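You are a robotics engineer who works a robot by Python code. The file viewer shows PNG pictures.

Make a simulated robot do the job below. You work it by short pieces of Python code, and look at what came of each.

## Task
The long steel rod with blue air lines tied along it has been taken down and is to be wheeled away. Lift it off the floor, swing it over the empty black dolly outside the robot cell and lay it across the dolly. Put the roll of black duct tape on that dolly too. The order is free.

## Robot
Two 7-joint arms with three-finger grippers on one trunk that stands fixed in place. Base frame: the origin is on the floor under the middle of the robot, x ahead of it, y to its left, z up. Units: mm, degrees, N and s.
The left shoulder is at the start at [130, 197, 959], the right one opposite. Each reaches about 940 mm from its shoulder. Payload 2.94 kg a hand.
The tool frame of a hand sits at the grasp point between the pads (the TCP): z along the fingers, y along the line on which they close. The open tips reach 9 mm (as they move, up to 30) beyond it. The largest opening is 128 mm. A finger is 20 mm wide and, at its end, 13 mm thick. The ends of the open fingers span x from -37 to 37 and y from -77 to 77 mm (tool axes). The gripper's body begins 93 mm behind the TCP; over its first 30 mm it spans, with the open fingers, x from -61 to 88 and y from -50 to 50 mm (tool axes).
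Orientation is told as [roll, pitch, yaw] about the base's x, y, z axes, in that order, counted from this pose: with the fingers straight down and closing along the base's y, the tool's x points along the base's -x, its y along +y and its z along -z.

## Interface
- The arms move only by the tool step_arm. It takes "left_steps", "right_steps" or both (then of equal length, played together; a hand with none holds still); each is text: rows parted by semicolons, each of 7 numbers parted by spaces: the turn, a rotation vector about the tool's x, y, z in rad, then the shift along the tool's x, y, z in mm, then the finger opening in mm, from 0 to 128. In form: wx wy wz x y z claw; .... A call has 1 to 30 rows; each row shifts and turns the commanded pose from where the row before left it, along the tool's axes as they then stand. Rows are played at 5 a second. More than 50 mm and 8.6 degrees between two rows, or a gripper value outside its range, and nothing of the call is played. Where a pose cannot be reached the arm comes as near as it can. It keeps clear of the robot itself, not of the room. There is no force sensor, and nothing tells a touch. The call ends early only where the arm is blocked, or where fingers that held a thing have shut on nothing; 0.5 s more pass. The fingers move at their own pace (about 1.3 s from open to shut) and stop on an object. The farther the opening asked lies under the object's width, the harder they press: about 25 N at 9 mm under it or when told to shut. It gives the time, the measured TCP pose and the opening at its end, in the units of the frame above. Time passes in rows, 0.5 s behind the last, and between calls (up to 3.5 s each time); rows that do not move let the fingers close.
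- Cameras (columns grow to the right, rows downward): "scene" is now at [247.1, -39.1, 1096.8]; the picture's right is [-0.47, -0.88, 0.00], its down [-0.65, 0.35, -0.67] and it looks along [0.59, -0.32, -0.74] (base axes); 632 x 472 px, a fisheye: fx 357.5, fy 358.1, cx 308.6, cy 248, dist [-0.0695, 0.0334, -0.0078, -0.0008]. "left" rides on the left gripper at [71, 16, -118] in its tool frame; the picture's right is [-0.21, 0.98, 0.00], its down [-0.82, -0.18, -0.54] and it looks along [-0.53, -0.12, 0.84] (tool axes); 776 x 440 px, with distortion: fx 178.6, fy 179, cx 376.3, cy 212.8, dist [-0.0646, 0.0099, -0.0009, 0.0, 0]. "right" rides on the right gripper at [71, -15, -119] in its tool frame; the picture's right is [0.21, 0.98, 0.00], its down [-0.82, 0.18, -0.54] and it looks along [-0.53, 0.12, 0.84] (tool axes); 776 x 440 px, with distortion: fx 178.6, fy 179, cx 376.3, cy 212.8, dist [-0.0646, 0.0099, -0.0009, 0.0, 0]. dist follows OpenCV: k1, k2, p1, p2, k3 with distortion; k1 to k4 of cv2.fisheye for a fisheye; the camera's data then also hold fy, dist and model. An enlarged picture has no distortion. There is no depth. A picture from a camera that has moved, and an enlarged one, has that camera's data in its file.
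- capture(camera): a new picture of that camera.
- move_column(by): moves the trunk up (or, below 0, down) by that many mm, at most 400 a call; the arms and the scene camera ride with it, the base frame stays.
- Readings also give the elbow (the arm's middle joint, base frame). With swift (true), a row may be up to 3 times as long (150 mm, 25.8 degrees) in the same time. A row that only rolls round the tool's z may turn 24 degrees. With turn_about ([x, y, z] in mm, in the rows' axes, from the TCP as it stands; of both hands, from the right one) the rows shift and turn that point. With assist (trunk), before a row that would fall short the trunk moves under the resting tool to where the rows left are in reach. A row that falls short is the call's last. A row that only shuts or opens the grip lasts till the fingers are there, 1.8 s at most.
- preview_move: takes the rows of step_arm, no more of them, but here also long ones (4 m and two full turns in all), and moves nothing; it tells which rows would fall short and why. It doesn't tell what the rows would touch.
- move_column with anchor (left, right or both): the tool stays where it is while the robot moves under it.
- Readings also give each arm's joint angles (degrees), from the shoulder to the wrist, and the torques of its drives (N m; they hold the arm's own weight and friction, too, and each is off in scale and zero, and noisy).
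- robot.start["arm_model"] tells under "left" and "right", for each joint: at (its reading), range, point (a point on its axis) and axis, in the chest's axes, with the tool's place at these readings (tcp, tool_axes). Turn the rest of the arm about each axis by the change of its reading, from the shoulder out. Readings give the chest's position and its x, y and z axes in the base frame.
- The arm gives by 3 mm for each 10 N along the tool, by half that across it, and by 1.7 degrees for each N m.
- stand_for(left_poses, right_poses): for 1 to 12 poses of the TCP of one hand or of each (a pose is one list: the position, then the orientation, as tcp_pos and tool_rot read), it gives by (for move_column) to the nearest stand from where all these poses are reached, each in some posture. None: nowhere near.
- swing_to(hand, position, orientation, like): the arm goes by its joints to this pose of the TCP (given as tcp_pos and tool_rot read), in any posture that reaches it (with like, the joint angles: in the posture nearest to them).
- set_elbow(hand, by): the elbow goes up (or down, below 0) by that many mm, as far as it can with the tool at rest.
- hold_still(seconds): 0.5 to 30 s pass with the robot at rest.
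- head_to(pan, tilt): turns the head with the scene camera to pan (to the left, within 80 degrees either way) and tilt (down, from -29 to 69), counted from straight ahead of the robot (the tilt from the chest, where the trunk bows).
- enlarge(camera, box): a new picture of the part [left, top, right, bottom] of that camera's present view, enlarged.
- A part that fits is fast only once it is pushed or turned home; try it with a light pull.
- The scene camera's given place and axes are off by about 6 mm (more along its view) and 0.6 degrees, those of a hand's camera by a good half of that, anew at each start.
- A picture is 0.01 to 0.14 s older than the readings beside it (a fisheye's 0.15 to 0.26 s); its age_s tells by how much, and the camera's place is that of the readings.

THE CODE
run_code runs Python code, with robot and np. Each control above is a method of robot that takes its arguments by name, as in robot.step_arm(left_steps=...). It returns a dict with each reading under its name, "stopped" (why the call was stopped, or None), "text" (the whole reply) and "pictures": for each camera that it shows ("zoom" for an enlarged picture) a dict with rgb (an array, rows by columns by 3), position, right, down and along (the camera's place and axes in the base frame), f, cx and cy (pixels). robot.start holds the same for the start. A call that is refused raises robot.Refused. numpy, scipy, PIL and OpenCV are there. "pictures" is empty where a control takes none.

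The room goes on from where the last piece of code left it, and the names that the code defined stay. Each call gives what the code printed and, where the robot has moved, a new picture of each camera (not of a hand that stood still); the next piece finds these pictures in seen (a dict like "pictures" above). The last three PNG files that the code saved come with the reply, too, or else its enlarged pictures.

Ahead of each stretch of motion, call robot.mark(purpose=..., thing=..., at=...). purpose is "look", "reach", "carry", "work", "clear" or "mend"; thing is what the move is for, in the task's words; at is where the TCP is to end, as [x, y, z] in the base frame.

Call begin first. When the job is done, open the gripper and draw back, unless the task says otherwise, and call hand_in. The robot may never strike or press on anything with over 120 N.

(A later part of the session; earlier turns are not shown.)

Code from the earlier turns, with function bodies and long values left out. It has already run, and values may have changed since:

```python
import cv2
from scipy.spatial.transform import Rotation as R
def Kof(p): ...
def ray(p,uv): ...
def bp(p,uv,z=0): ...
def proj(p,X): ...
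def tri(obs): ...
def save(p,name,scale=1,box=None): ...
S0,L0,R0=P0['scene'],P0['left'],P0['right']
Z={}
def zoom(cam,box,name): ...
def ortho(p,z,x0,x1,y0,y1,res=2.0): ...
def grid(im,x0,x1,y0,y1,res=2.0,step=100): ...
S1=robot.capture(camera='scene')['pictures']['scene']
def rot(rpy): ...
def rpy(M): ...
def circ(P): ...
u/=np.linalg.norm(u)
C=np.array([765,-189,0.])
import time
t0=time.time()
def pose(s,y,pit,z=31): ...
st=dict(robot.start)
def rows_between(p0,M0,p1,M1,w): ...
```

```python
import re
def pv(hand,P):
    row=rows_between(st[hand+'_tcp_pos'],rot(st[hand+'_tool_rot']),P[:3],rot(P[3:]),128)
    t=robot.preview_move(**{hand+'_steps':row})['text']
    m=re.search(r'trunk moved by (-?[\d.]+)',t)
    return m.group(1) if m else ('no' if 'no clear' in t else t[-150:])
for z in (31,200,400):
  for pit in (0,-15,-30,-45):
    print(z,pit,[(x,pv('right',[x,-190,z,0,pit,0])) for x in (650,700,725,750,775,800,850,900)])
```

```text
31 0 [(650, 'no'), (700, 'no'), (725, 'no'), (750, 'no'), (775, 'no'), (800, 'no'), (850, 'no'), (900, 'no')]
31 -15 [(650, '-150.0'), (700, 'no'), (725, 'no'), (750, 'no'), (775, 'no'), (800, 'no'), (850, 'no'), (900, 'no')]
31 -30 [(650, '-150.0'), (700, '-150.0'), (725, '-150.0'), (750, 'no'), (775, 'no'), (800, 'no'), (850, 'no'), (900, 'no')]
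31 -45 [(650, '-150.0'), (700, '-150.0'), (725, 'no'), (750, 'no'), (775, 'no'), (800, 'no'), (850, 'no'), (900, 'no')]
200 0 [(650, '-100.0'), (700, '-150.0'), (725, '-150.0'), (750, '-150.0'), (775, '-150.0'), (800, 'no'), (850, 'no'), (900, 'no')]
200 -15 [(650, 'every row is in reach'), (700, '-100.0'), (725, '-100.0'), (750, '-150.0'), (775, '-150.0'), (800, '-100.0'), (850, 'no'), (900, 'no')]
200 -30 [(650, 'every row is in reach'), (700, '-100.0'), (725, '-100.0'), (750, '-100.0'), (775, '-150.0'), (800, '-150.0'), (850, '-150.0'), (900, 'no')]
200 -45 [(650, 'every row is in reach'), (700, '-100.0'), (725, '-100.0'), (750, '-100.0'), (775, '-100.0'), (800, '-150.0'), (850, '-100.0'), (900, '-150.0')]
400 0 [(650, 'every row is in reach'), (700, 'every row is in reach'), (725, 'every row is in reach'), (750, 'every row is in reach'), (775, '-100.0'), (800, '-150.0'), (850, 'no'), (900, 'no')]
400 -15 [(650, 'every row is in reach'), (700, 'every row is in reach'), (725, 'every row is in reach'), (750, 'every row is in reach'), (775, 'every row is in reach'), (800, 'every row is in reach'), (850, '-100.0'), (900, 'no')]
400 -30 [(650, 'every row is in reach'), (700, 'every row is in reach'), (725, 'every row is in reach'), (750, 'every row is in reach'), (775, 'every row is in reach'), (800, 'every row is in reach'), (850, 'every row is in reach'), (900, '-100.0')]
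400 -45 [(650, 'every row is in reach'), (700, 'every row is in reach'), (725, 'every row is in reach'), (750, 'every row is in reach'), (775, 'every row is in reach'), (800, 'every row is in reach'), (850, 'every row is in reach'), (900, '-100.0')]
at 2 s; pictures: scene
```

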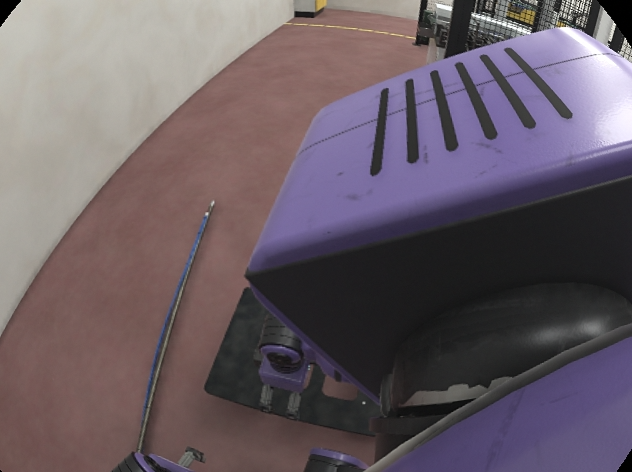

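```python
print('bolt1',tri([(L0,[219.8,170.6]),(R0,[337.4,188.6]),(S0,[381.6,404.0])]))
print('bolt1 LR',tri([(L0,[219.8,170.6]),(R0,[337.4,188.6])]))
print('bolt2',tri([(L0,[155.8,188.6]),(R0,[240,170.3])]))
print('corner',tri([(S0,[327,373]),(R0,[366.5,249.5]),(S1,[203.5,390])]))
print(proj(S1,[st['left_elbow'],st['right_elbow']]))
print(ray(S1,[[335,455]])*100, bp(S1,[[335,455]],400))
print(pv('right',[398,173,35,0,0,0]),pv('right',[398,173,35,0,0,60]),pv('right',[398,125,35,0,0,180]),pv('right',[380,130,35,0,0,150]))
for y in (-280,-310,-340,-370,-400):
    print(y,[pv('left',[470,y,160,r_,0,0]) for r_ in (0,-10,-20)])
```

```text
bolt1 (array([ 397.1, -354.8,  130.6]), [np.float64(4.9008452413734265), np.float64(2.5175703933330995), np.float64(7.059463939244285)])
bolt1 LR (array([ 392.4, -353.3,  133.2]), [np.float64(0.6153436163941592), np.float64(0.6153436163939392)])
bolt2 (array([ 392.5, -553.3,  132.6]), [np.float64(1.4512745358274788), np.float64(1.4512745358275174)])
corner (array([ 560.5, -268.3,  129.8]), [np.float64(7.431253284733846), np.float64(8.511426707605645), np.float64(6.031367844158695)])
[[330.  636.7]
 [502.7 352. ]]
[[ -4.1 -12.3 -99.2]] [[ 166.3 -163.8  400. ]]
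no no no no
-280 ['-150.0', '-100.0', '-150.0']
-310 ['no', '-150.0', '-100.0']
-340 ['no', 'no', '-150.0']
-370 ['no', 'no', 'no']
-400 ['no', 'no', 'no']
at 2 s; pictures: scene
```

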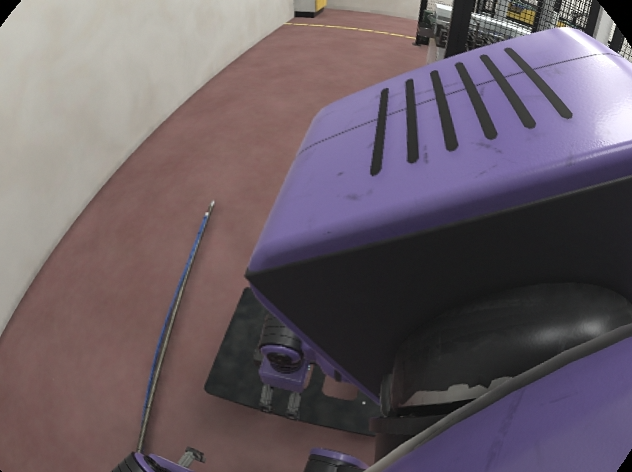

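```python
LOG=[]
def upd(r,show=True):
    for k,v in r.items():
        if k not in('pictures',): st[k]=v
    LOG.append({k:v for k,v in r.items() if k!='pictures'})
    if show: print(r['text'])
    if r['stopped']: print('STOPPED',r['stopped'])
    return r
robot.mark(purpose="reach",thing="roll of black duct tape on the floor",at=[412,3,206])
r=upd(robot.move_column(by=-130))
if not r['stopped'] and r['right_tcp_pos'][2]>220 and abs(r['right_tcp_pos'][0]-291)<15:
    r=upd(robot.move_column(by=r['trunk travel left (down, up)'][0]))
```

```text
time: 3.0
left_tcp_pos: [413.7, 1.9, 382.9]
left_tool_rot: [0.0, -0.1, 0.0]
left_gripper_width: 128.0
left_joint angles: [35.3, -3.0, -16.9, 104.0, -8.9, -99.4, 24.5]
left_joint torques: [7.73, -5.19, -1.72, 9.2, -0.13, -0.16, -0.06]
left_elbow: [106.7, 145.1, 594.7]
right_tcp_pos: [290.5, -291.2, 351.9]
right_tool_rot: [0.0, 0.1, 0.0]
right_gripper_width: 128.0
right_joint angles: [7.7, 18.6, 5.7, 117.3, 17.3, -84.3, 5.6]
right_joint torques: [-3.33, 4.52, 2.86, 7.41, 0.22, -0.11, 0.13]
right_elbow: [-41.3, -314.9, 654.9]
trunk travel left (down, up): [-177.0, 370.0]
chest position: [104.1, -1.2, 975.0]
chest axes: [[0.7549, 0.0001, -0.6558], [0.0, 1.0, 0.0002], [0.6558, -0.0002, 0.7549]]
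head pan, tilt: [-75.1, 49.9]
stopped: the arm was blocked (arm near the robot's body); the commanded pose is now the measured one
STOPPED the arm was blocked (arm near the robot's body); the commanded pose is now the measured one
at 3 s; pictures: scene, right, left
```

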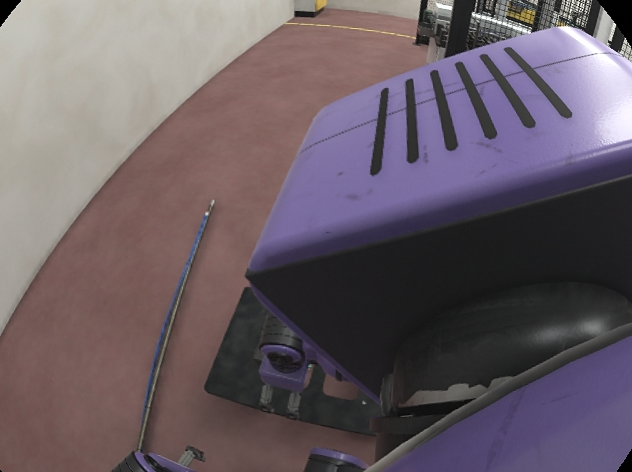

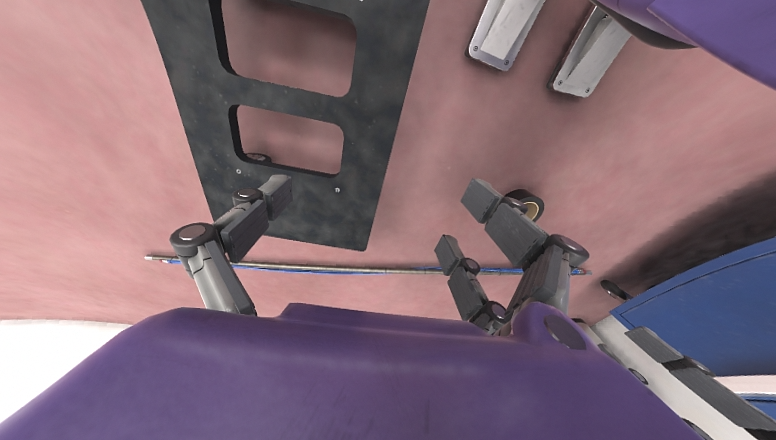

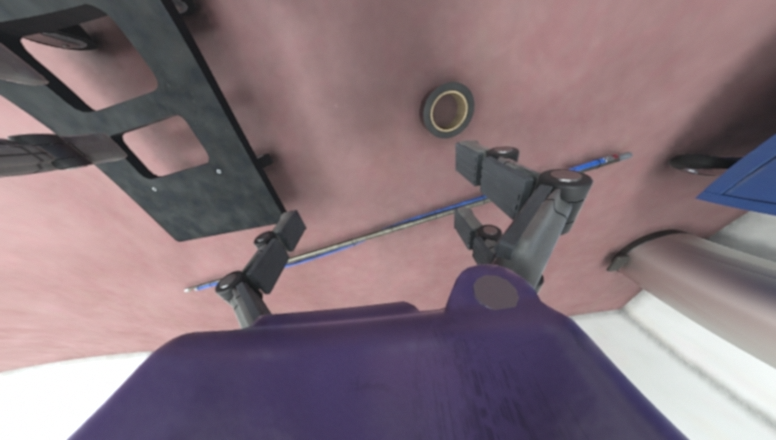

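```python
from scipy.spatial.transform import Slerp
from scipy.interpolate import PchipInterpolator
cmd={}
def sync(h=None):
    for k in ([h] if h else ['left','right']):
        cmd[k]=[np.array(st[k+'_tcp_pos'],float),rot(st[k+'_tool_rot']),cmd[k][2] if k in cmd else 128.]
sync()
def torows(h,poses):
    p,M,w=cmd[h];out=[];mx=[0,0]
    for q,N,ww in poses:
        out.append(rows_between(p,M,q,N,ww))
        mx=[max(mx[0],np.linalg.norm(np.array(q)-p)),max(mx[1],np.degrees(R.from_matrix(M.T@N).magnitude()))]
        p,M=np.array(q,float),N
    return "; ".join(out),mx
def ease(n,a=0.3):
    t=np.linspace(0,1,1001);v=np.minimum(1,np.minimum(t,1-t)/a);v=np.sin(v*np.pi/2)
    s=np.cumsum(v);s/=s[-1]
    return np.interp(np.arange(1,n+1)/n,t,s)
def path(h,wps,n,a=0.3,knots=None):
    W=[tuple(cmd[h])]+[(np.array(p,float),(rot(m) if np.ndim(m)==1 else m),w) for p,m,w in wps]
    if knots is None:
        d=[max(np.linalg.norm(W[i+1][0]-W[i][0]),np.degrees(R.from_matrix(W[i][1].T@W[i+1][1]).magnitude())*5.5,1e-3) for i in range(len(W)-1)]
        k=np.r_[0,np.cumsum(d)]/sum(d)
    else: k=np.array(knots,float)
    k[-1]=1
    s=np.clip(ease(n,a),0,1)
    P=PchipInterpolator(k,np.array([w[0] for w in W]))(s)
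    Ms=Slerp(k,R.from_matrix([w[1] for w in W]))(s).as_matrix()
    ws=np.interp(s,k,[w[2] for w in W])
    return list(zip(P,Ms,ws))
def play(preview=False,show=True,**hp):
    a={};extra={k:hp.pop(k) for k in list(hp) if k not in('left','right')}
    for h,poses in hp.items():
        a[h+'_steps'],mx=torows(h,poses)
        if show: print(h,'max step',np.array(mx))
    if preview:
        t=robot.preview_move(**a)['text']
        if show: print(t)
        return t
    r=robot.step_arm(**a,**extra);upd(r,show)
    for h,poses in hp.items(): cmd[h]=[np.array(poses[-1][0],float),poses[-1][1],poses[-1][2]]
    if r['stopped']: sync()
    return r
pl=path('left',[([398,221,383],[0,0,0],60)],14)
pr=path('right',[([450,-590,440],[0,0,-81],80)],14)
t=play(preview=True,left=pl,right=pr)
if 'short' not in t:
    robot.mark(purpose="reach",thing="roll of black duct tape",at=[398,221,206])
    r=play(left=pl,right=pr)
```

```text
left max step [20.1  0. ]
right max step [32.   7.4]
every row is in reach
left max step [20.1  0. ]
right max step [32.   7.4]
time: 6.3
left_tcp_pos: [398.2, 221.1, 381.0]
left_tool_rot: [-0.2, 0.0, -0.3]
left_gripper_width: 61.2
left_joint angles: [25.3, 13.3, 2.7, 114.2, 10.2, -97.9, 8.8]
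left_joint torques: [4.59, 3.08, 2.1, 9.02, -0.16, -0.15, 0.0]
left_elbow: [65.9, 269.6, 603.8]
right_tcp_pos: [449.0, -592.1, 439.9]
right_tool_rot: [0.3, 0.0, -81.2]
right_gripper_width: 80.1
right_joint angles: [39.7, 34.1, 45.8, 79.9, 22.7, -99.5, 46.8]
right_joint torques: [5.01, 16.86, 3.51, 7.21, 0.06, 0.14, 0.08]
right_elbow: [177.6, -392.0, 651.5]
left joints allow a turn about the tool's z of: [260.0, -50.0]
right joints allow a turn about the tool's z of: [180.0, -250.0]
trunk travel left (down, up): [-177.0, 370.0]
chest position: [103.6, -0.9, 975.0]
chest axes: [[0.7552, 0.0, -0.6554], [0.0, 1.0, -0.0001], [0.6554, 0.0001, 0.7552]]
head pan, tilt: [-75.1, 49.9]
at 6 s; pictures: scene, right, left
```

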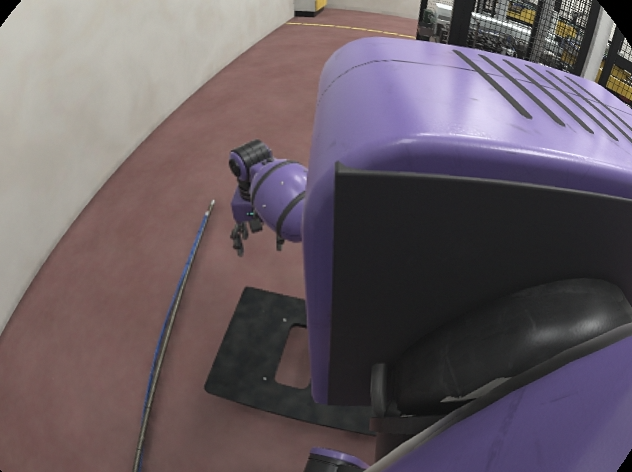

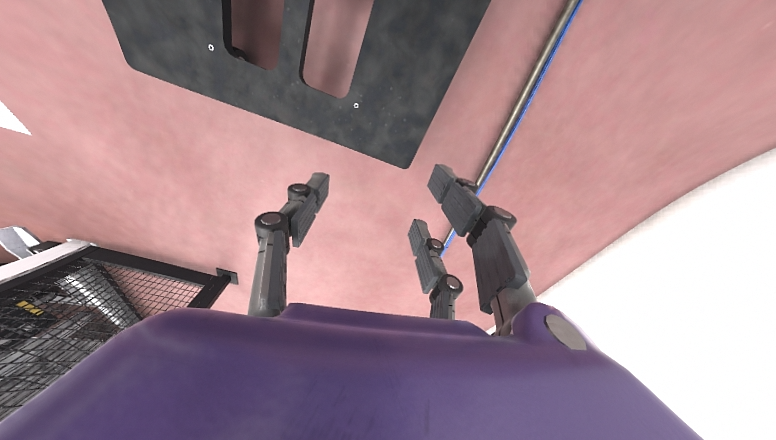

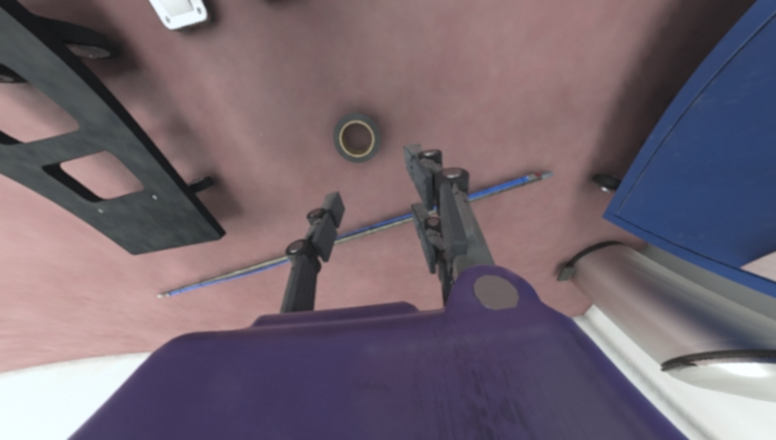

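```python
S2,L2,R2=seen['scene'],seen['left'],seen['right']
def zq(cam,box,name):
    p=robot.enlarge(camera=cam,box=box)['pictures']['zoom']; Z[name]=p; return p
zq('left',[310,105,410,170],'L2tape');zq('left',[480,150,580,210],'L2end');zq('left',[140,260,240,315],'L2rend');zq('left',[325,200,425,255],'L2mid');zq('left',[200,240,300,300],'L2c')
zq('left',[80,170,240,265],'L2dolly');zq('right',[440,0,620,190],'R2rod');zq('right',[190,20,430,180],'R2dolly');zq('scene',[190,270,320,410],'S2dolly')
print('cabinet corner',tri([(L0,[694,197]),(L2,[603,217])]))
print('fence post',bp(R2,[[227,276],[75,243]],0))
print('dolly corners',bp(R2,[[131,68],[409,170],[211,47],[356,105]],131))
robot.mark(purpose="reach",thing="roll of black duct tape",at=[398,221,206])
r=upd(robot.move_column(by=-177))
if not r['stopped']:
    robot.mark(purpose="look",thing="roll of black duct tape and steel rod",at=[398,221,206])
    r=upd(robot.head_to(pan=0,tilt=60))
```

```text
cabinet corner (array([713.5, 792. , 128.5]), [np.float64(0.4403647989494033), np.float64(0.4403647989494994)])
fence post [[  -18.7 -1493.7     0. ]
 [ -697.9 -1525.6     0. ]]
dolly corners [[ -58.  -638.2  131. ]
 [ 554.5 -634.1  131. ]
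 [  99.3 -548.   131. ]
 [ 388.1 -547.5  131. ]]
time: 8.9
left_tcp_pos: [398.1, 219.6, 205.9]
left_tool_rot: [0.1, 0.2, -0.2]
left_gripper_width: 61.2
left_joint angles: [24.3, 16.8, 0.7, 119.2, 11.5, -94.8, 12.8]
left_joint torques: [2.01, 3.53, 2.41, 8.49, -0.09, 0.03, -0.11]
left_elbow: [68.2, 291.8, 446.0]
right_tcp_pos: [449.5, -592.1, 264.0]
right_tool_rot: [0.0, -0.1, -81.2]
right_gripper_width: 80.1
right_joint angles: [36.8, 34.9, 46.7, 85.9, 29.1, -98.4, 49.1]
right_joint torques: [2.51, 16.85, 4.98, 6.39, 0.18, 0.14, 0.04]
right_elbow: [170.8, -401.0, 479.4]
trunk travel left (down, up): [0.0, 547.0]
chest position: [152.7, 0.4, 803.6]
chest axes: [[0.6749, 0.0, -0.738], [0.0, 1.0, 0.0], [0.738, 0.0, 0.6749]]
head pan, tilt: [-75.1, 49.9]
time: 10.8
left_tcp_pos: [398.3, 219.7, 205.8]
left_tool_rot: [0.1, 0.2, -0.2]
left_gripper_width: 61.2
left_joint angles: [24.3, 16.8, 0.7, 119.1, 11.5, -94.8, 12.8]
left_joint torques: [1.31, 3.59, 2.3, 8.85, -0.06, -0.06, -0.09]
left_elbow: [68.2, 291.8, 446.0]
right_tcp_pos: [449.7, -591.9, 263.7]
right_tool_rot: [0.0, 0.0, -81.1]
right_gripper_width: 80.1
right_joint angles: [36.8, 34.9, 46.7, 85.8, 29.1, -98.4, 49.1]
right_joint torques: [1.93, 16.93, 4.85, 6.59, 0.19, 0.05, 0.11]
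right_elbow: [172.5, -399.4, 478.8]
trunk travel left (down, up): [0.0, 547.0]
chest position: [152.8, 0.4, 803.6]
chest axes: [[0.6748, 0.0, -0.738], [0.0, 1.0, 0.0], [0.738, 0.0, 0.6748]]
head pan, tilt: [0.0, 60.0]
at 11 s; pictures: scene, right, left, 339_zoom.png, 340_zoom.png, 341_zoom.png
```

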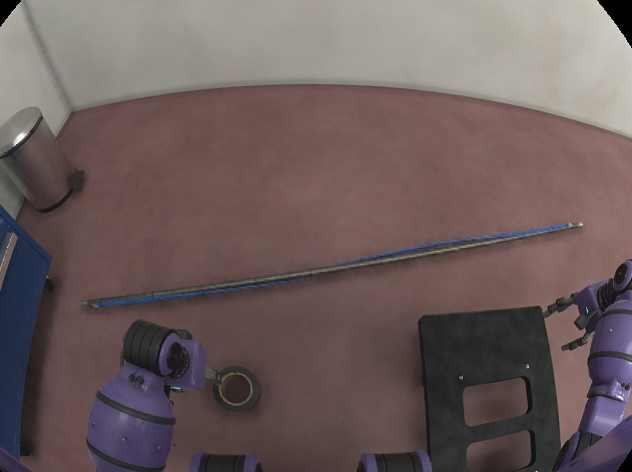

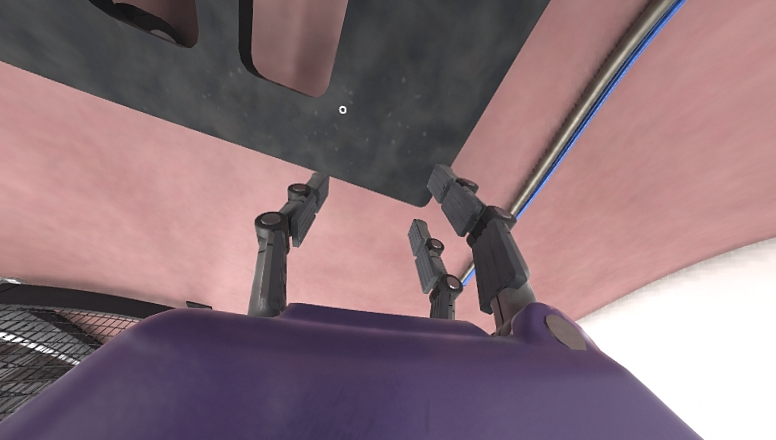

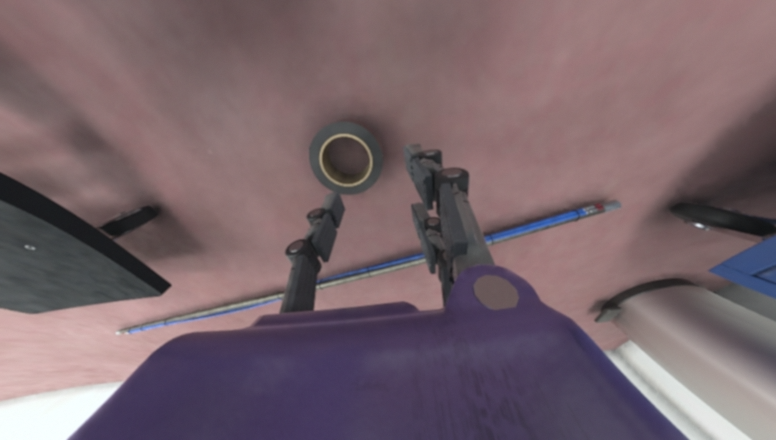

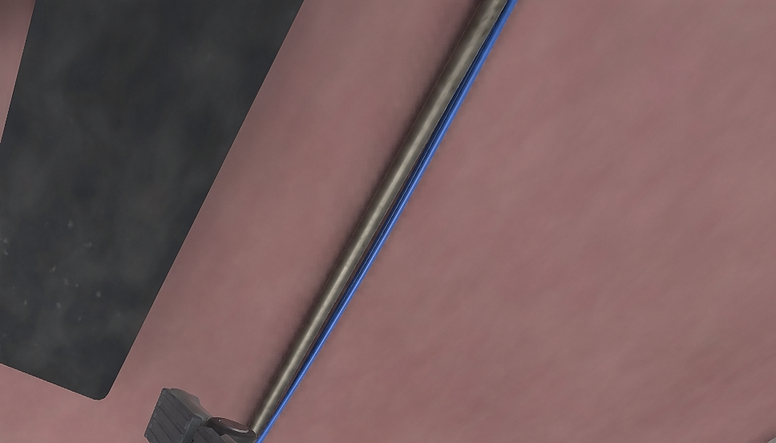

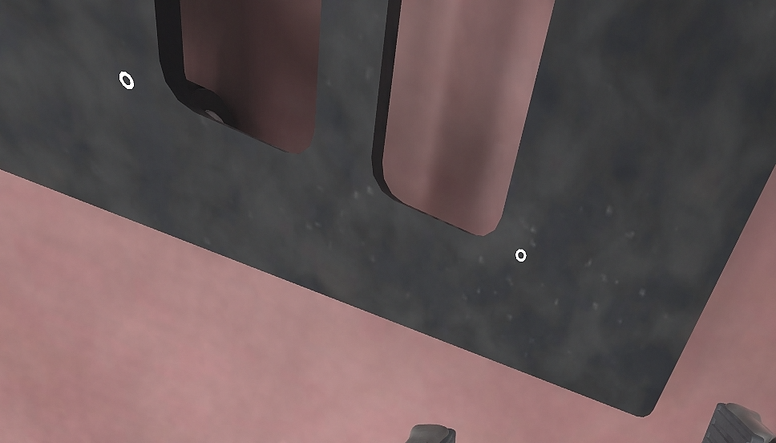

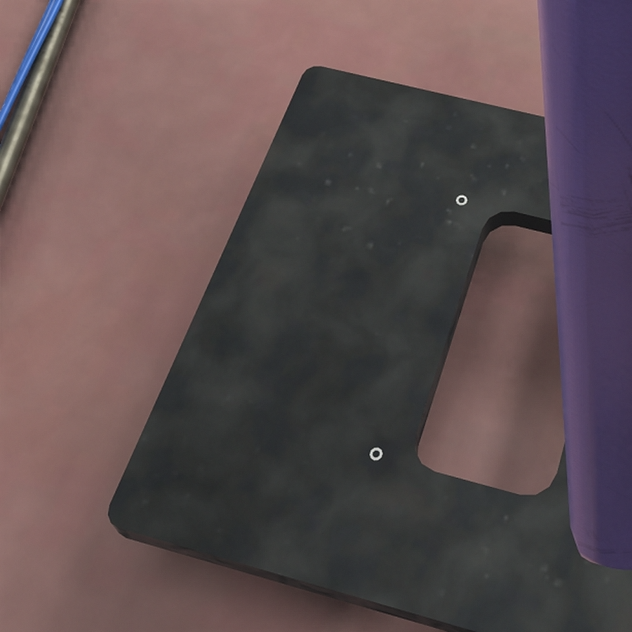

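```python
S3,L3,R3=seen['scene'],seen['left'],seen['right']
sync()
zq('left',[290,115,410,205],'L3tape');zq('left',[540,180,640,240],'L3end');zq('left',[100,300,200,355],'L3rend');zq('left',[315,235,435,300],'L3mid');zq('left',[470,195,590,260],'L3b')
zq('scene',[200,350,280,425],'S3tape');zq('scene',[520,195,600,255],'S3rend');zq('scene',[410,295,570,465],'S3dolly');zq('right',[290,70,400,140],'R3bolt');zq('left',[0,190,190,320],'L3dolly')
zoom('scene',[70,255,170,345],'S3a');zoom('scene',[150,235,270,335],'S3b');zoom('scene',[250,215,400,325],'S3c')
```

```text
at 11 s; pictures: S3a.png, S3b.png, S3c.png
```

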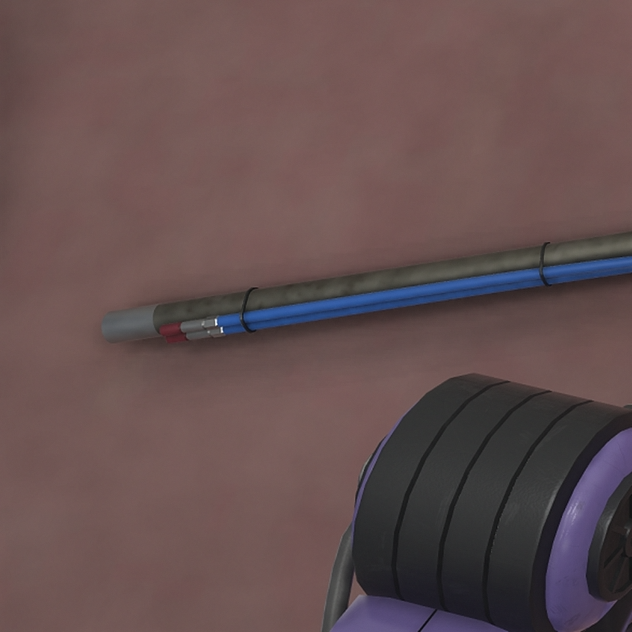

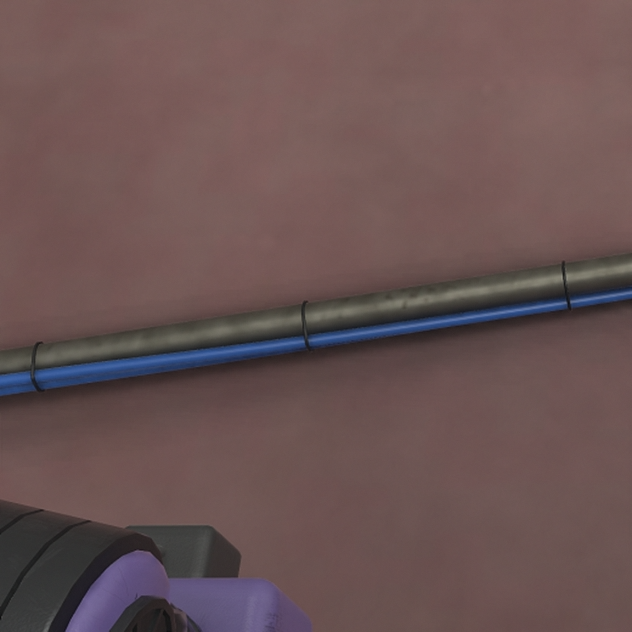

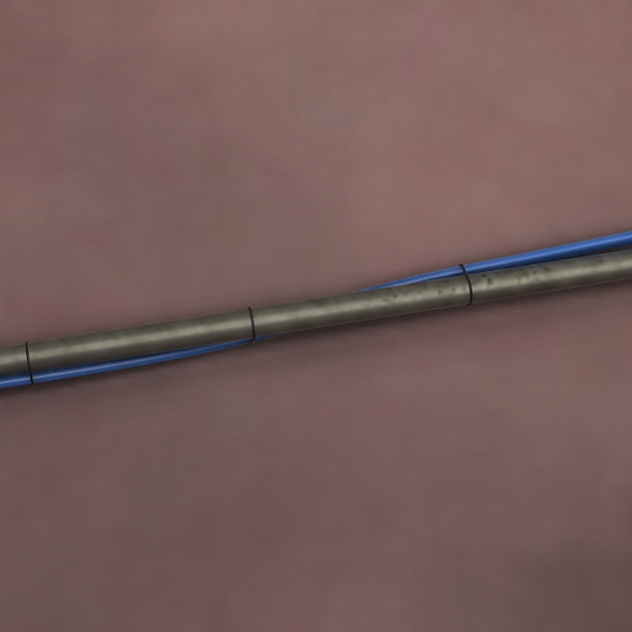

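```python
def mosaic(names,fn,cols=2):
    ims=[Z[n]['rgb'] for n in names];h=max(i.shape[0] for i in ims);w=max(i.shape[1] for i in ims)
    w=800;h=500 if h<=500 else 700
    out=np.zeros((h*((len(ims)+cols-1)//cols),w*cols,3),np.uint8)
    for k,i in enumerate(ims):
        out[(k//cols)*h:(k//cols)*h+i.shape[0],(k%cols)*w:(k%cols)*w+i.shape[1]]=i
        cv2.putText(out,names[k],((k%cols)*w+5,(k//cols)*h+20),0,0.6,(255,255,0),1)
    save(out,fn)
mosaic(['L2end','L3end','L2rend','L3rend'],'m1.png')
mosaic(['L2mid','L3mid','L2dolly','L3dolly'],'m2.png')
mosaic(['S3rend','S3dolly','R3bolt','L3b'],'m3.png')
```

```text
at 11 s; pictures: m1.png, m2.png, m3.png
```

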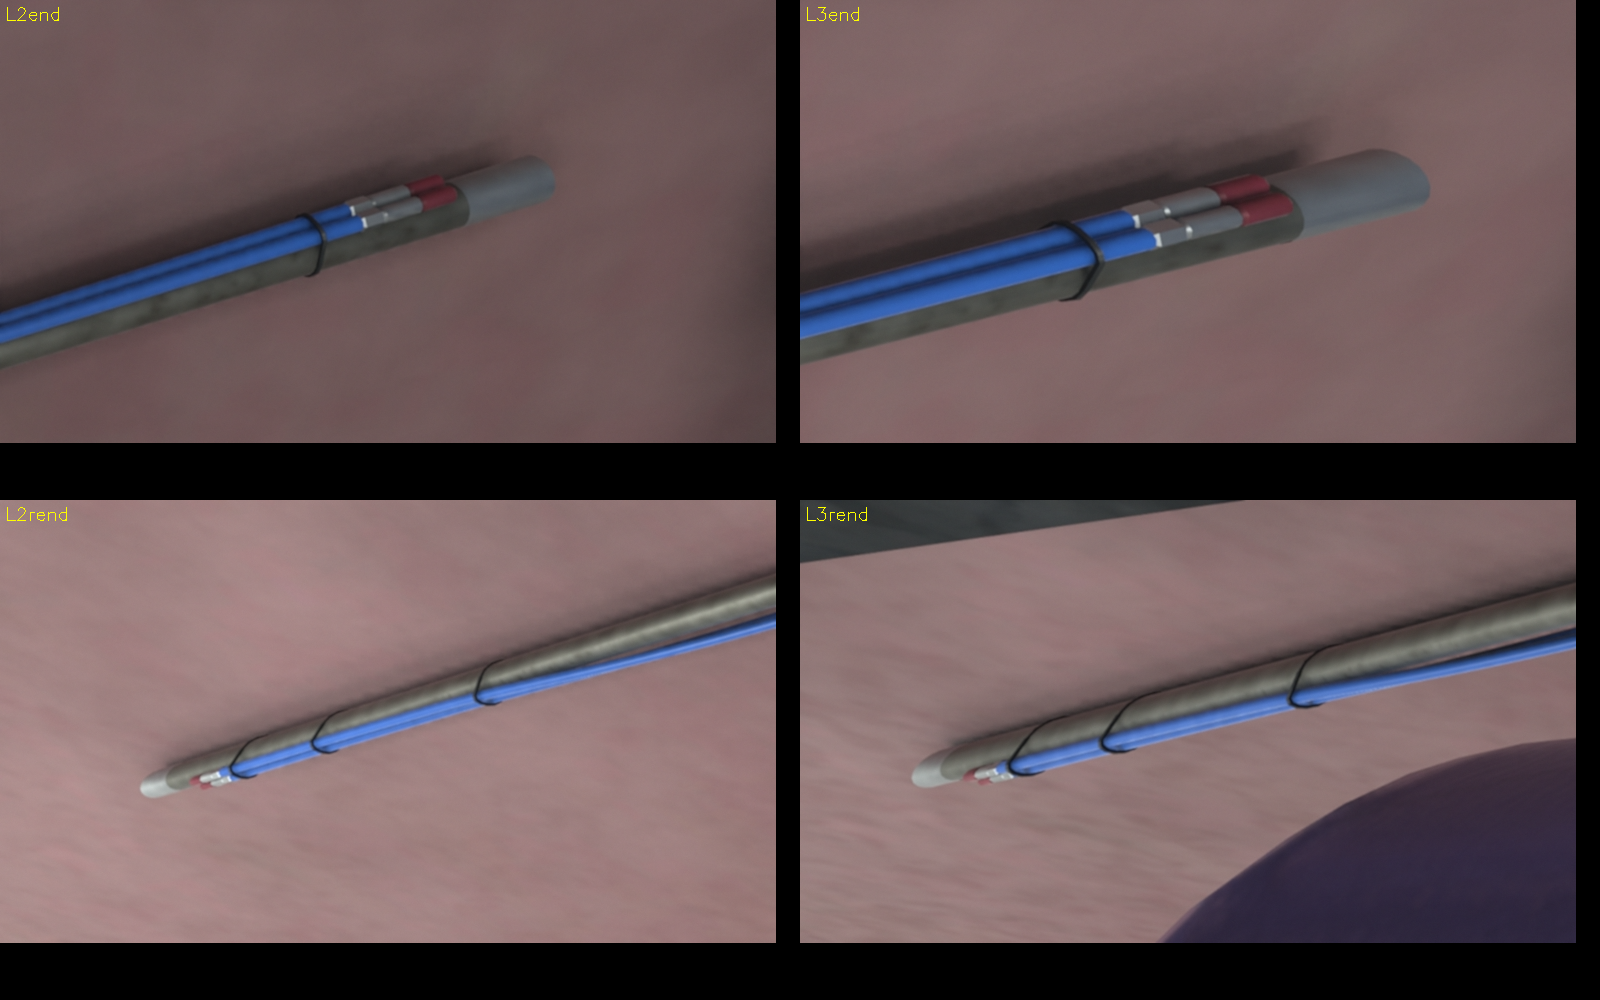

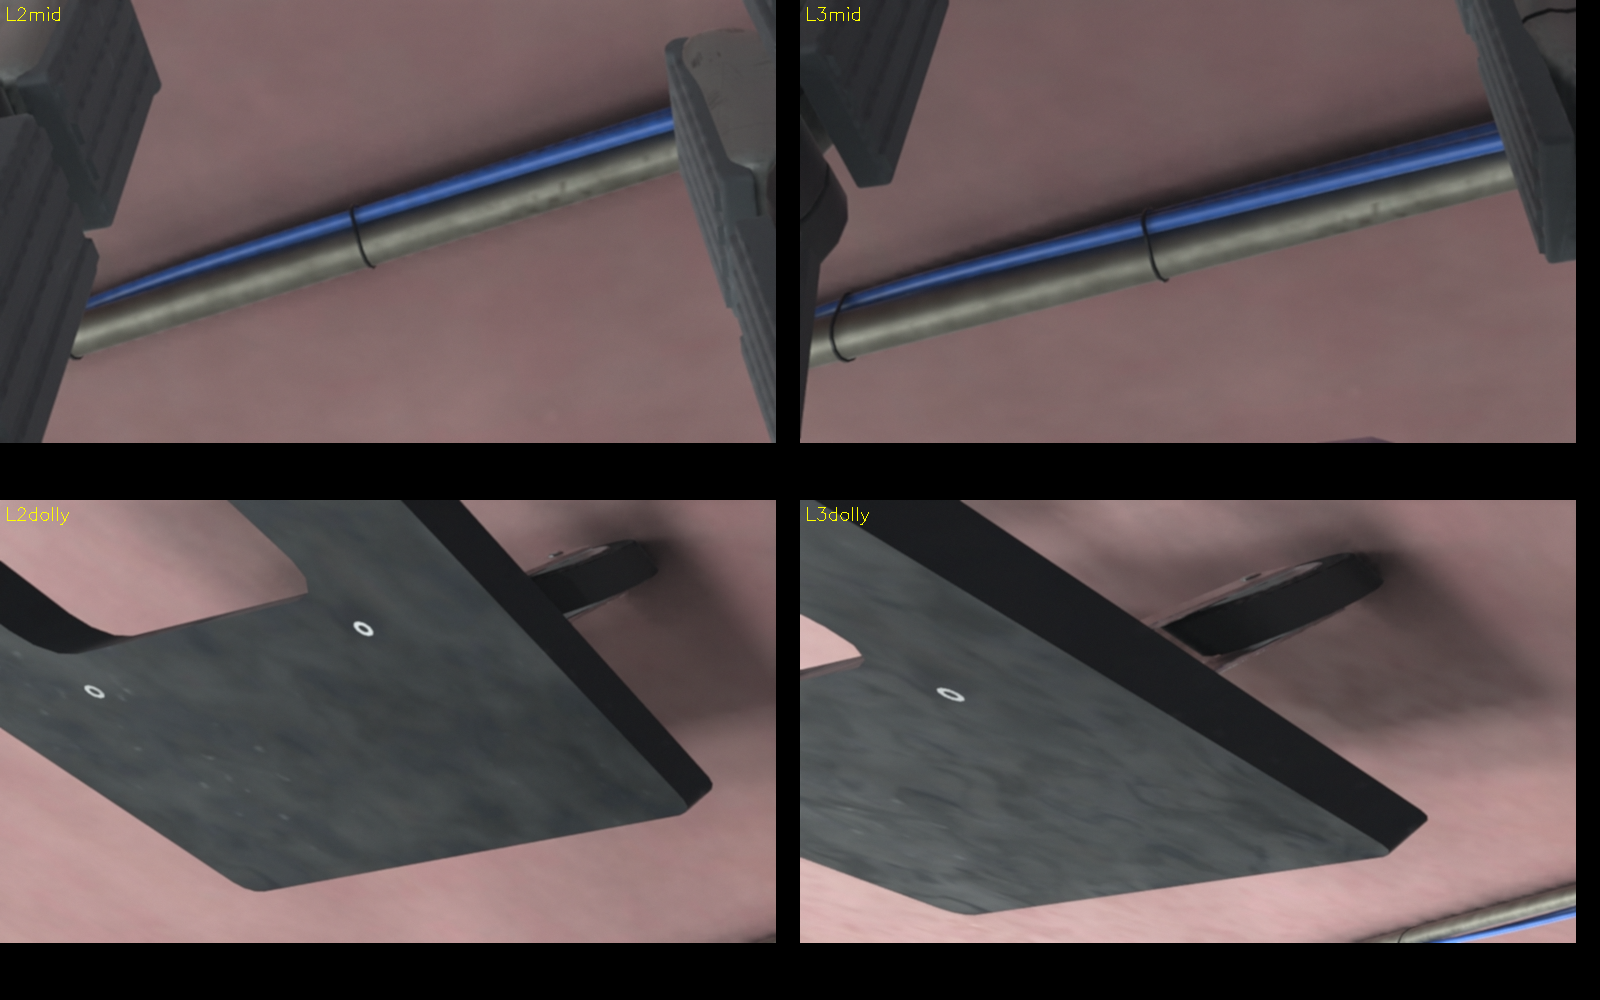

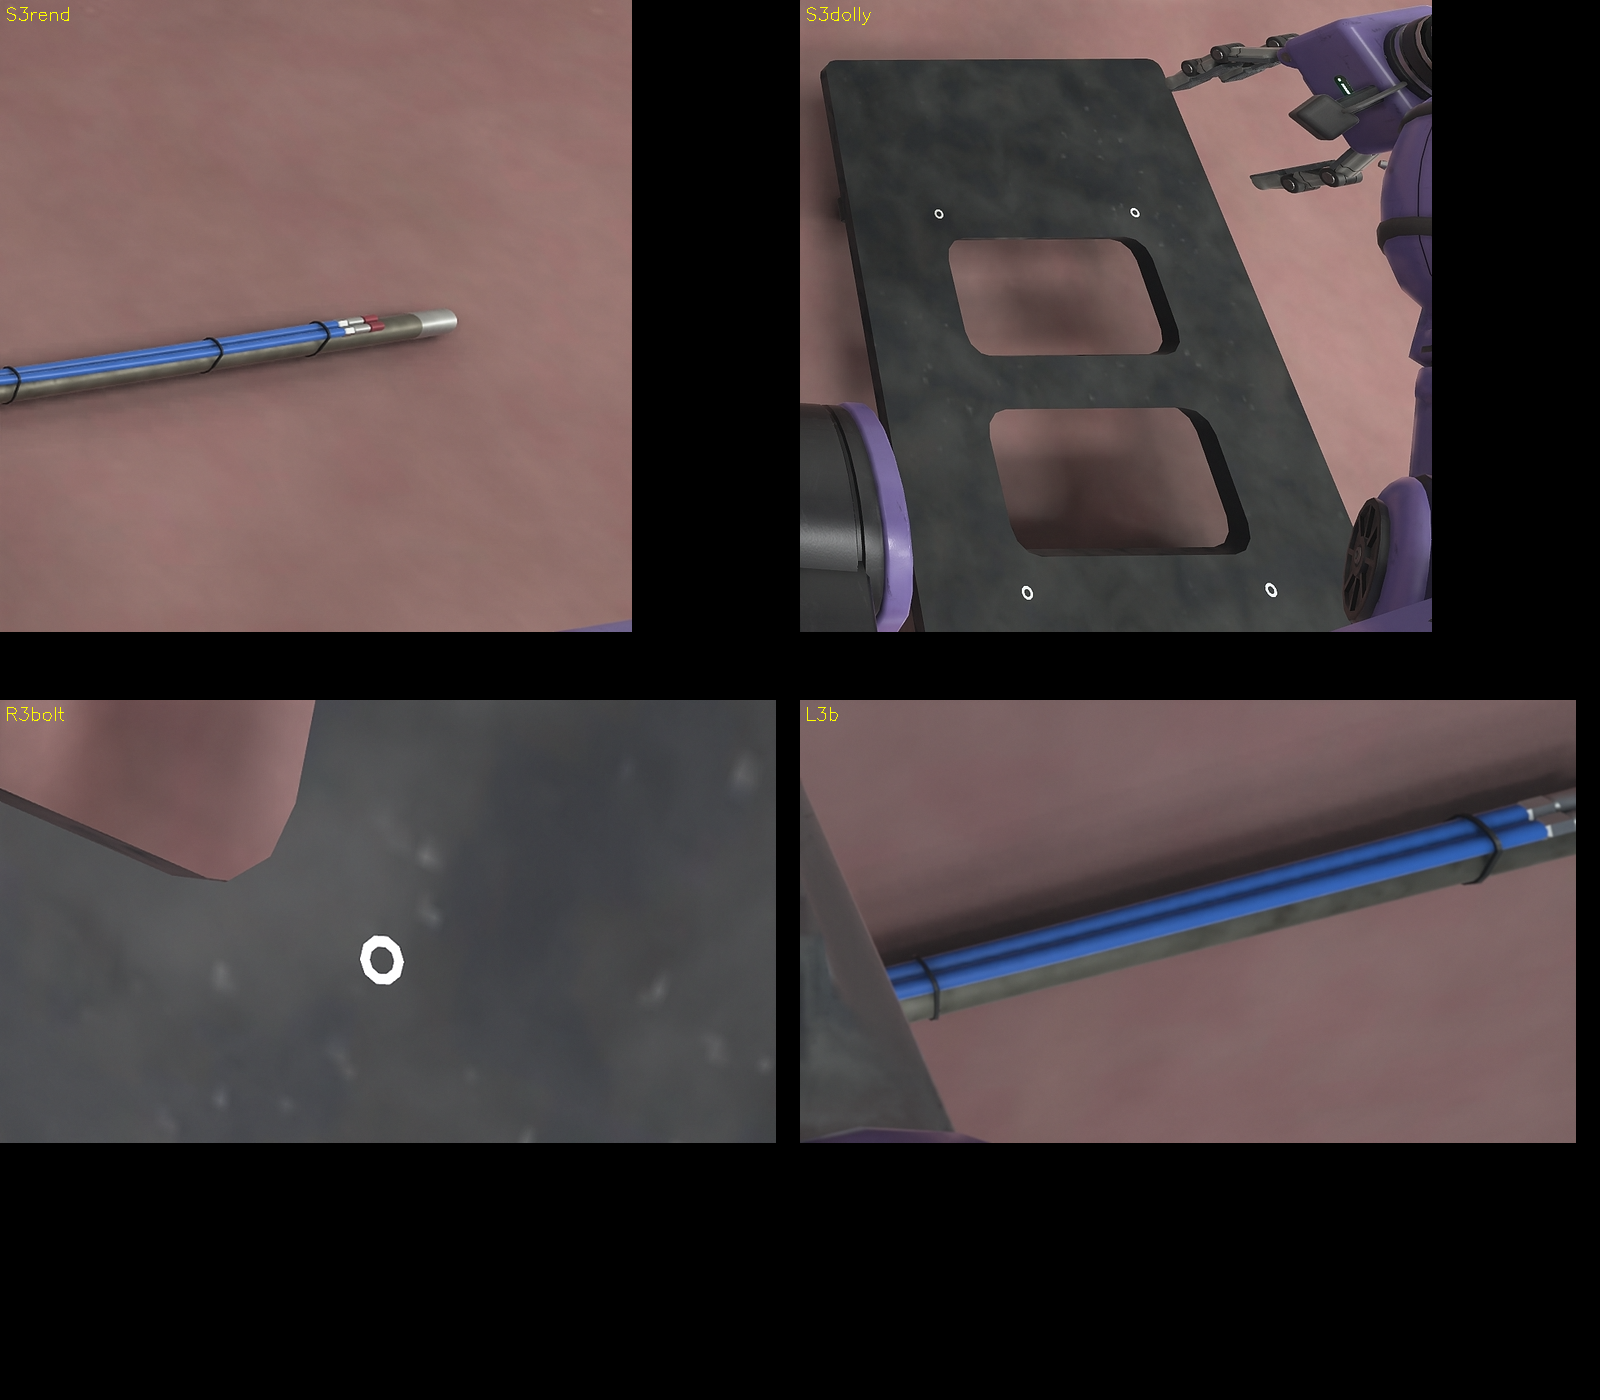

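```python
from scipy.optimize import least_squares
Z.update(L0=L0,R0=R0,S0=S0,S1=S1)
camof={'z1':'scene','z2':'scene','z3':'left','z4':'left','z5':'right'}
def camn(n): return camof.get(n) or {'L':'left','R':'right','S':'scene'}[n[0]]
OBS={'B1':[('L2dolly',363,128.5),('L3dolly',150.5,194.5),('S3dolly',139,214),('S2dolly',376,454),('z5',477,325),('L0',219.8,170.6)],
'B2':[('L2dolly',94,191.5),('S3dolly',335,212.5),('S2dolly',461.5,200),('R2dolly',520.5,255.5),('R3bolt',382,260),('z5',318,294.5),('L0',155.8,188.6)],
'B3':[('S3dolly',227.5,593),('z5',512.5,3),('S1',363.5,402.5)],
'B4':[('S3dolly',471,590),('R2dolly',126,80.5)],
'capU':[('L2end',439,197),('L3end',467,209),('z3',482,204),('S3a',171,329)],
'capL':[('L2end',426,185),('L3end',442,188),('z3',467,194),('S3a',177,337)],
'endL':[('L2end',541,176),('L3end',601,178),('z3',563,187),('S3a',106,327)],
'capN':[('z2',392,258),('S3rend',377,326),('L2rend',196,281),('L3rend',171,277)],
'endR':[('z2',445,225),('S3rend',452,319),('L2rend',147,287),('L3rend',122,275)]}
CAL={c:np.zeros(6) for c in('scene','left','right')}
def cor(p,c,x=None):
    x=CAL[c] if x is None else x
    A=np.stack([p['right'],p['down'],p['along']],1)
    q=dict(p);q['position']=p['position']+A@x[:3];A=A@R.from_rotvec(np.radians(x[3:])).as_matrix()
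    q['right'],q['down'],q['along']=A.T;return q
def cz(n): return cor(Z[n],camn(n))
def bundle():
    names=list(OBS);X0=np.array([tri([(Z[n],[a,b]) for n,a,b in OBS[k]])[0] for k in names])
    cs=['scene','left','right']
    def f(x):
        r=[]
        for i,c in enumerate(cs):
            s=1 if c=='scene' else .55
            r+=list(x[6*i:6*i+6]/(np.array([4,4,6,.4,.4,.4])*s))
        X=x[18:].reshape(-1,3)
        for k,P in zip(names,X):
            for n,a,b in OBS[k]:
                i=cs.index(camn(n));q=cor(Z[n],None,x[6*i:6*i+6]);d=P-q['position']
                r+=list(np.cross(d,ray(q,[a,b])[0])/np.hypot(0.5,np.linalg.norm(d)*0.002))
        zs=[X[names.index(k)][2] for k in('B1','B2','B3','B4')]
        r+=list((np.array(zs)-np.mean(zs))/.3)
        return np.array(r)
    s=least_squares(f,np.r_[np.zeros(18),X0.ravel()],loss='soft_l1',f_scale=2)
    sd=np.sqrt(np.diag(np.linalg.inv(s.jac.T@s.jac)))
    for i,c in enumerate(cs): CAL[c]=s.x[6*i:6*i+6];print(c,np.round(CAL[c],2).tolist())
    PT=dict(zip(names,s.x[18:].reshape(-1,3)))
    for k,e in zip(names,sd[18:].reshape(-1,3)): print(k,PT[k],e)
    print('rms',np.sqrt(np.mean(s.fun**2)));return PT
PT=bundle()
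def ring(n):
    im=Z[n]['rgb'].astype(float);m=(im[...,1]-im[...,2]>18)&(im[...,1]>0)
    g=im[...,1];thr=np.percentile(g[m],99)*0.85;m&=g>thr
    v,u_=np.nonzero(m);return np.c_[u_,v]
for n in('z4','L2tape','L3tape','S3tape'):
    uv=ring(n);o=[]
    for h in(40,48,56):
        P=bp(cz(n),uv,h);c,r_,e=circ(P);c,r_,e=circ(P[abs(e)<3]);o.append((c,round(r_,1),round(e.std(),1)))
    print(n,o)
mosaic(['L3tape','S3tape'],'m1.png')
```

```text
scene [-0.12, 0.91, -4.11, -0.41, 0.3, 0.24]
left [-0.48, -0.45, -2.11, -0.05, 0.02, -0.23]
right [-0.45, 0.09, 1.84, 0.02, 0.12, 0.12]
B1 [ 391.2 -351.1  137.9] [1.1 1.1 2.4]
B2 [ 391.2 -548.2  137.9] [0.9 0.9 2.4]
B3 [ 108.2 -351.5  137.9] [1.1 1.1 2.4]
B4 [ 107.5 -548.9  137.9] [1.6 1.4 2.4]
capU [596.  651.   37.3] [3.3 4.3 4.6]
capL [593.4 651.2  29.5] [3.3 4.4 4.7]
endL [599.7 696.5  29.4] [3.5 4.9 4.8]
capN [  891.7 -1024.1    26.3] [5.  8.2 5.4]
endR [  904.  -1096.1    15.9] [5.4 9.1 5.7]
rms 0.28874569516380516
z4 [(array([397.9, 175.8]), np.float64(40.4), np.float64(0.8)), (array([396.9, 173.1]), np.float64(39.7), np.float64(0.8)), (array([395.9, 170.4]), np.float64(39.0), np.float64(0.7))]
L2tape [(array([397.7, 170.9]), np.float64(40.4), np.float64(0.8)), (array([396.5, 172. ]), np.float64(39.7), np.float64(0.8)), (array([395.2, 173.2]), np.float64(39.0), np.float64(0.8))]
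L3tape [(array([399.6, 169. ]), np.float64(41.1), np.float64(0.8)), (array([397.6, 170.9]), np.float64(39.9), np.float64(0.8)), (array([395.5, 172.7]), np.float64(38.8), np.float64(0.8))]
S3tape [(array([397. , 173.7]), np.float64(39.9), np.float64(0.8)), (array([396.1, 172. ]), np.float64(39.5), np.float64(0.8)), (array([395.1, 170.4]), np.float64(39.2), np.float64(0.7))]
at 11 s; pictures: m1.png
```

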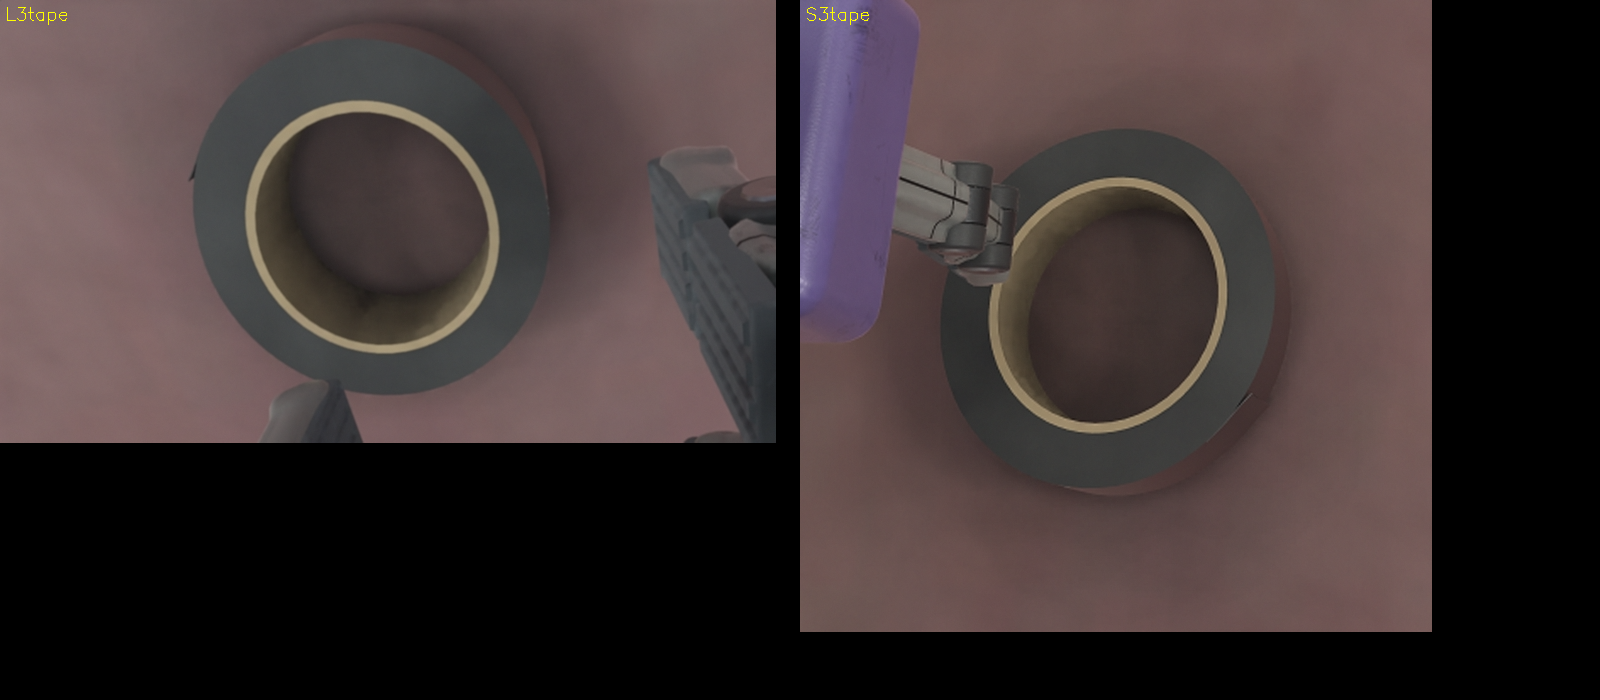

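```python
EL=np.array([601,699,26.]);ER=np.array([907,-1102,12.])
C=(EL+ER)/2;u3=(EL-ER)/np.linalg.norm(EL-ER);u=u3*[1,1,0];u/=np.linalg.norm(u);yaw0=np.degrees(np.arctan2(-u[0],u[1]));print(C,yaw0)
def gpose(s,flip,lean,d=15):
    M=R.from_rotvec(-u*np.radians(lean)).as_matrix()@rot([0,0,yaw0+(90 if flip else -90)])
    return C+u3*s-M[:,2]*d,M
def pv2(h,p,M):
    t=robot.preview_move(**{h+'_steps':rows_between(cmd[h][0],cmd[h][1],p,M,60)})['text']
    if 'every row' in t: return 'ok'
    m=re.search(r'row 1: ([^;]*); short by ([\d.]+) mm and ([\d.]+)',t)
    return (m.group(2)+'/'+m.group(3)+('' if 'stretched' in m.group(1) else ' '+m.group(1))) if m else t
for s_ in(-200,-100,-50,0,100):
    print('right',s_,[(l,pv2('right',*gpose(s_,0,l))) for l in(10,15,20,25,30,35)])
for s_ in(200,300,400,500):
    print('left',s_,[(l,pv2('left',*gpose(s_,1,l))) for l in(0,5,10,15,20,25)])
for x in (440,470,490):
    print('tape',x,[(y,pv2('left',np.array([x,y,175.]),rot([0,0,20]))) for y in(-280,-300,-320,-340,-360)])
```

```text
[ 754.  -201.5   19. ] 9.642788879313933
right -200 [(10, '128.0/3.0'), (15, '113.0/3.0'), (20, '103.0/4.0'), (25, '93.0/5.0'), (30, '86.0/5.0'), (35, '82.0/6.0')]
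right -100 [(10, '82.0/2.0'), (15, '65.0/2.0'), (20, '49.0/2.0'), (25, '39.0/2.0'), (30, '32.0/2.0'), (35, '29.0/2.0')]
right -50 [(10, '62.0/1.0'), (15, '44.0/1.0'), (20, '29.0/1.0'), (25, '19.0/1.0'), (30, '12.0/1.0'), (35, '9.0/1.0')]
right 0 [(10, '48.0/1.0'), (15, '30.0/1.0'), (20, '14.0/1.0'), (25, '4.0/0.0'), (30, 'ok'), (35, 'ok')]
right 100 [(10, '33.0/0.0'), (15, '15.0/0.0'), (20, 'ok'), (25, 'ok'), (30, 'ok'), (35, 'ok')]
left 200 [(0, '64.0/15.0'), (5, '49.0/11.0'), (10, '36.0/8.0'), (15, '26.0/6.0'), (20, '18.0/4.0'), (25, '13.0/3.0')]
left 300 [(0, '27.0/7.0'), (5, '13.0/3.0'), (10, 'ok'), (15, 'ok'), (20, 'ok'), (25, 'ok')]
left 400 [(0, '7.0/2.0'), (5, 'ok'), (10, 'ok'), (15, 'ok'), (20, 'ok'), (25, 'ok')]
left 500 [(0, 'ok'), (5, 'ok'), (10, 'ok'), (15, 'ok'), (20, 'ok'), (25, 'ok')]
tape 440 [(-280, 'ok'), (-300, 'ok'), (-320, 'ok'), (-340, "12.0/0.0 the arm would meet the robot's body"), (-360, "33.0/1.0 the arm would meet the robot's body")]
tape 470 [(-280, 'ok'), (-300, 'ok'), (-320, "8.0/0.0 the arm would meet the robot's body"), (-340, "22.0/1.0 the arm would meet the robot's body"), (-360, "45.0/2.0 the arm would meet the robot's body")]
tape 490 [(-280, 'ok'), (-300, 'ok'), (-320, "11.0/0.0 the arm would meet the robot's body"), (-340, "33.0/1.0 the arm would meet the robot's body"), (-360, "47.0/2.0 the arm would meet the robot's body")]
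at 11 s; pictures: scene
```

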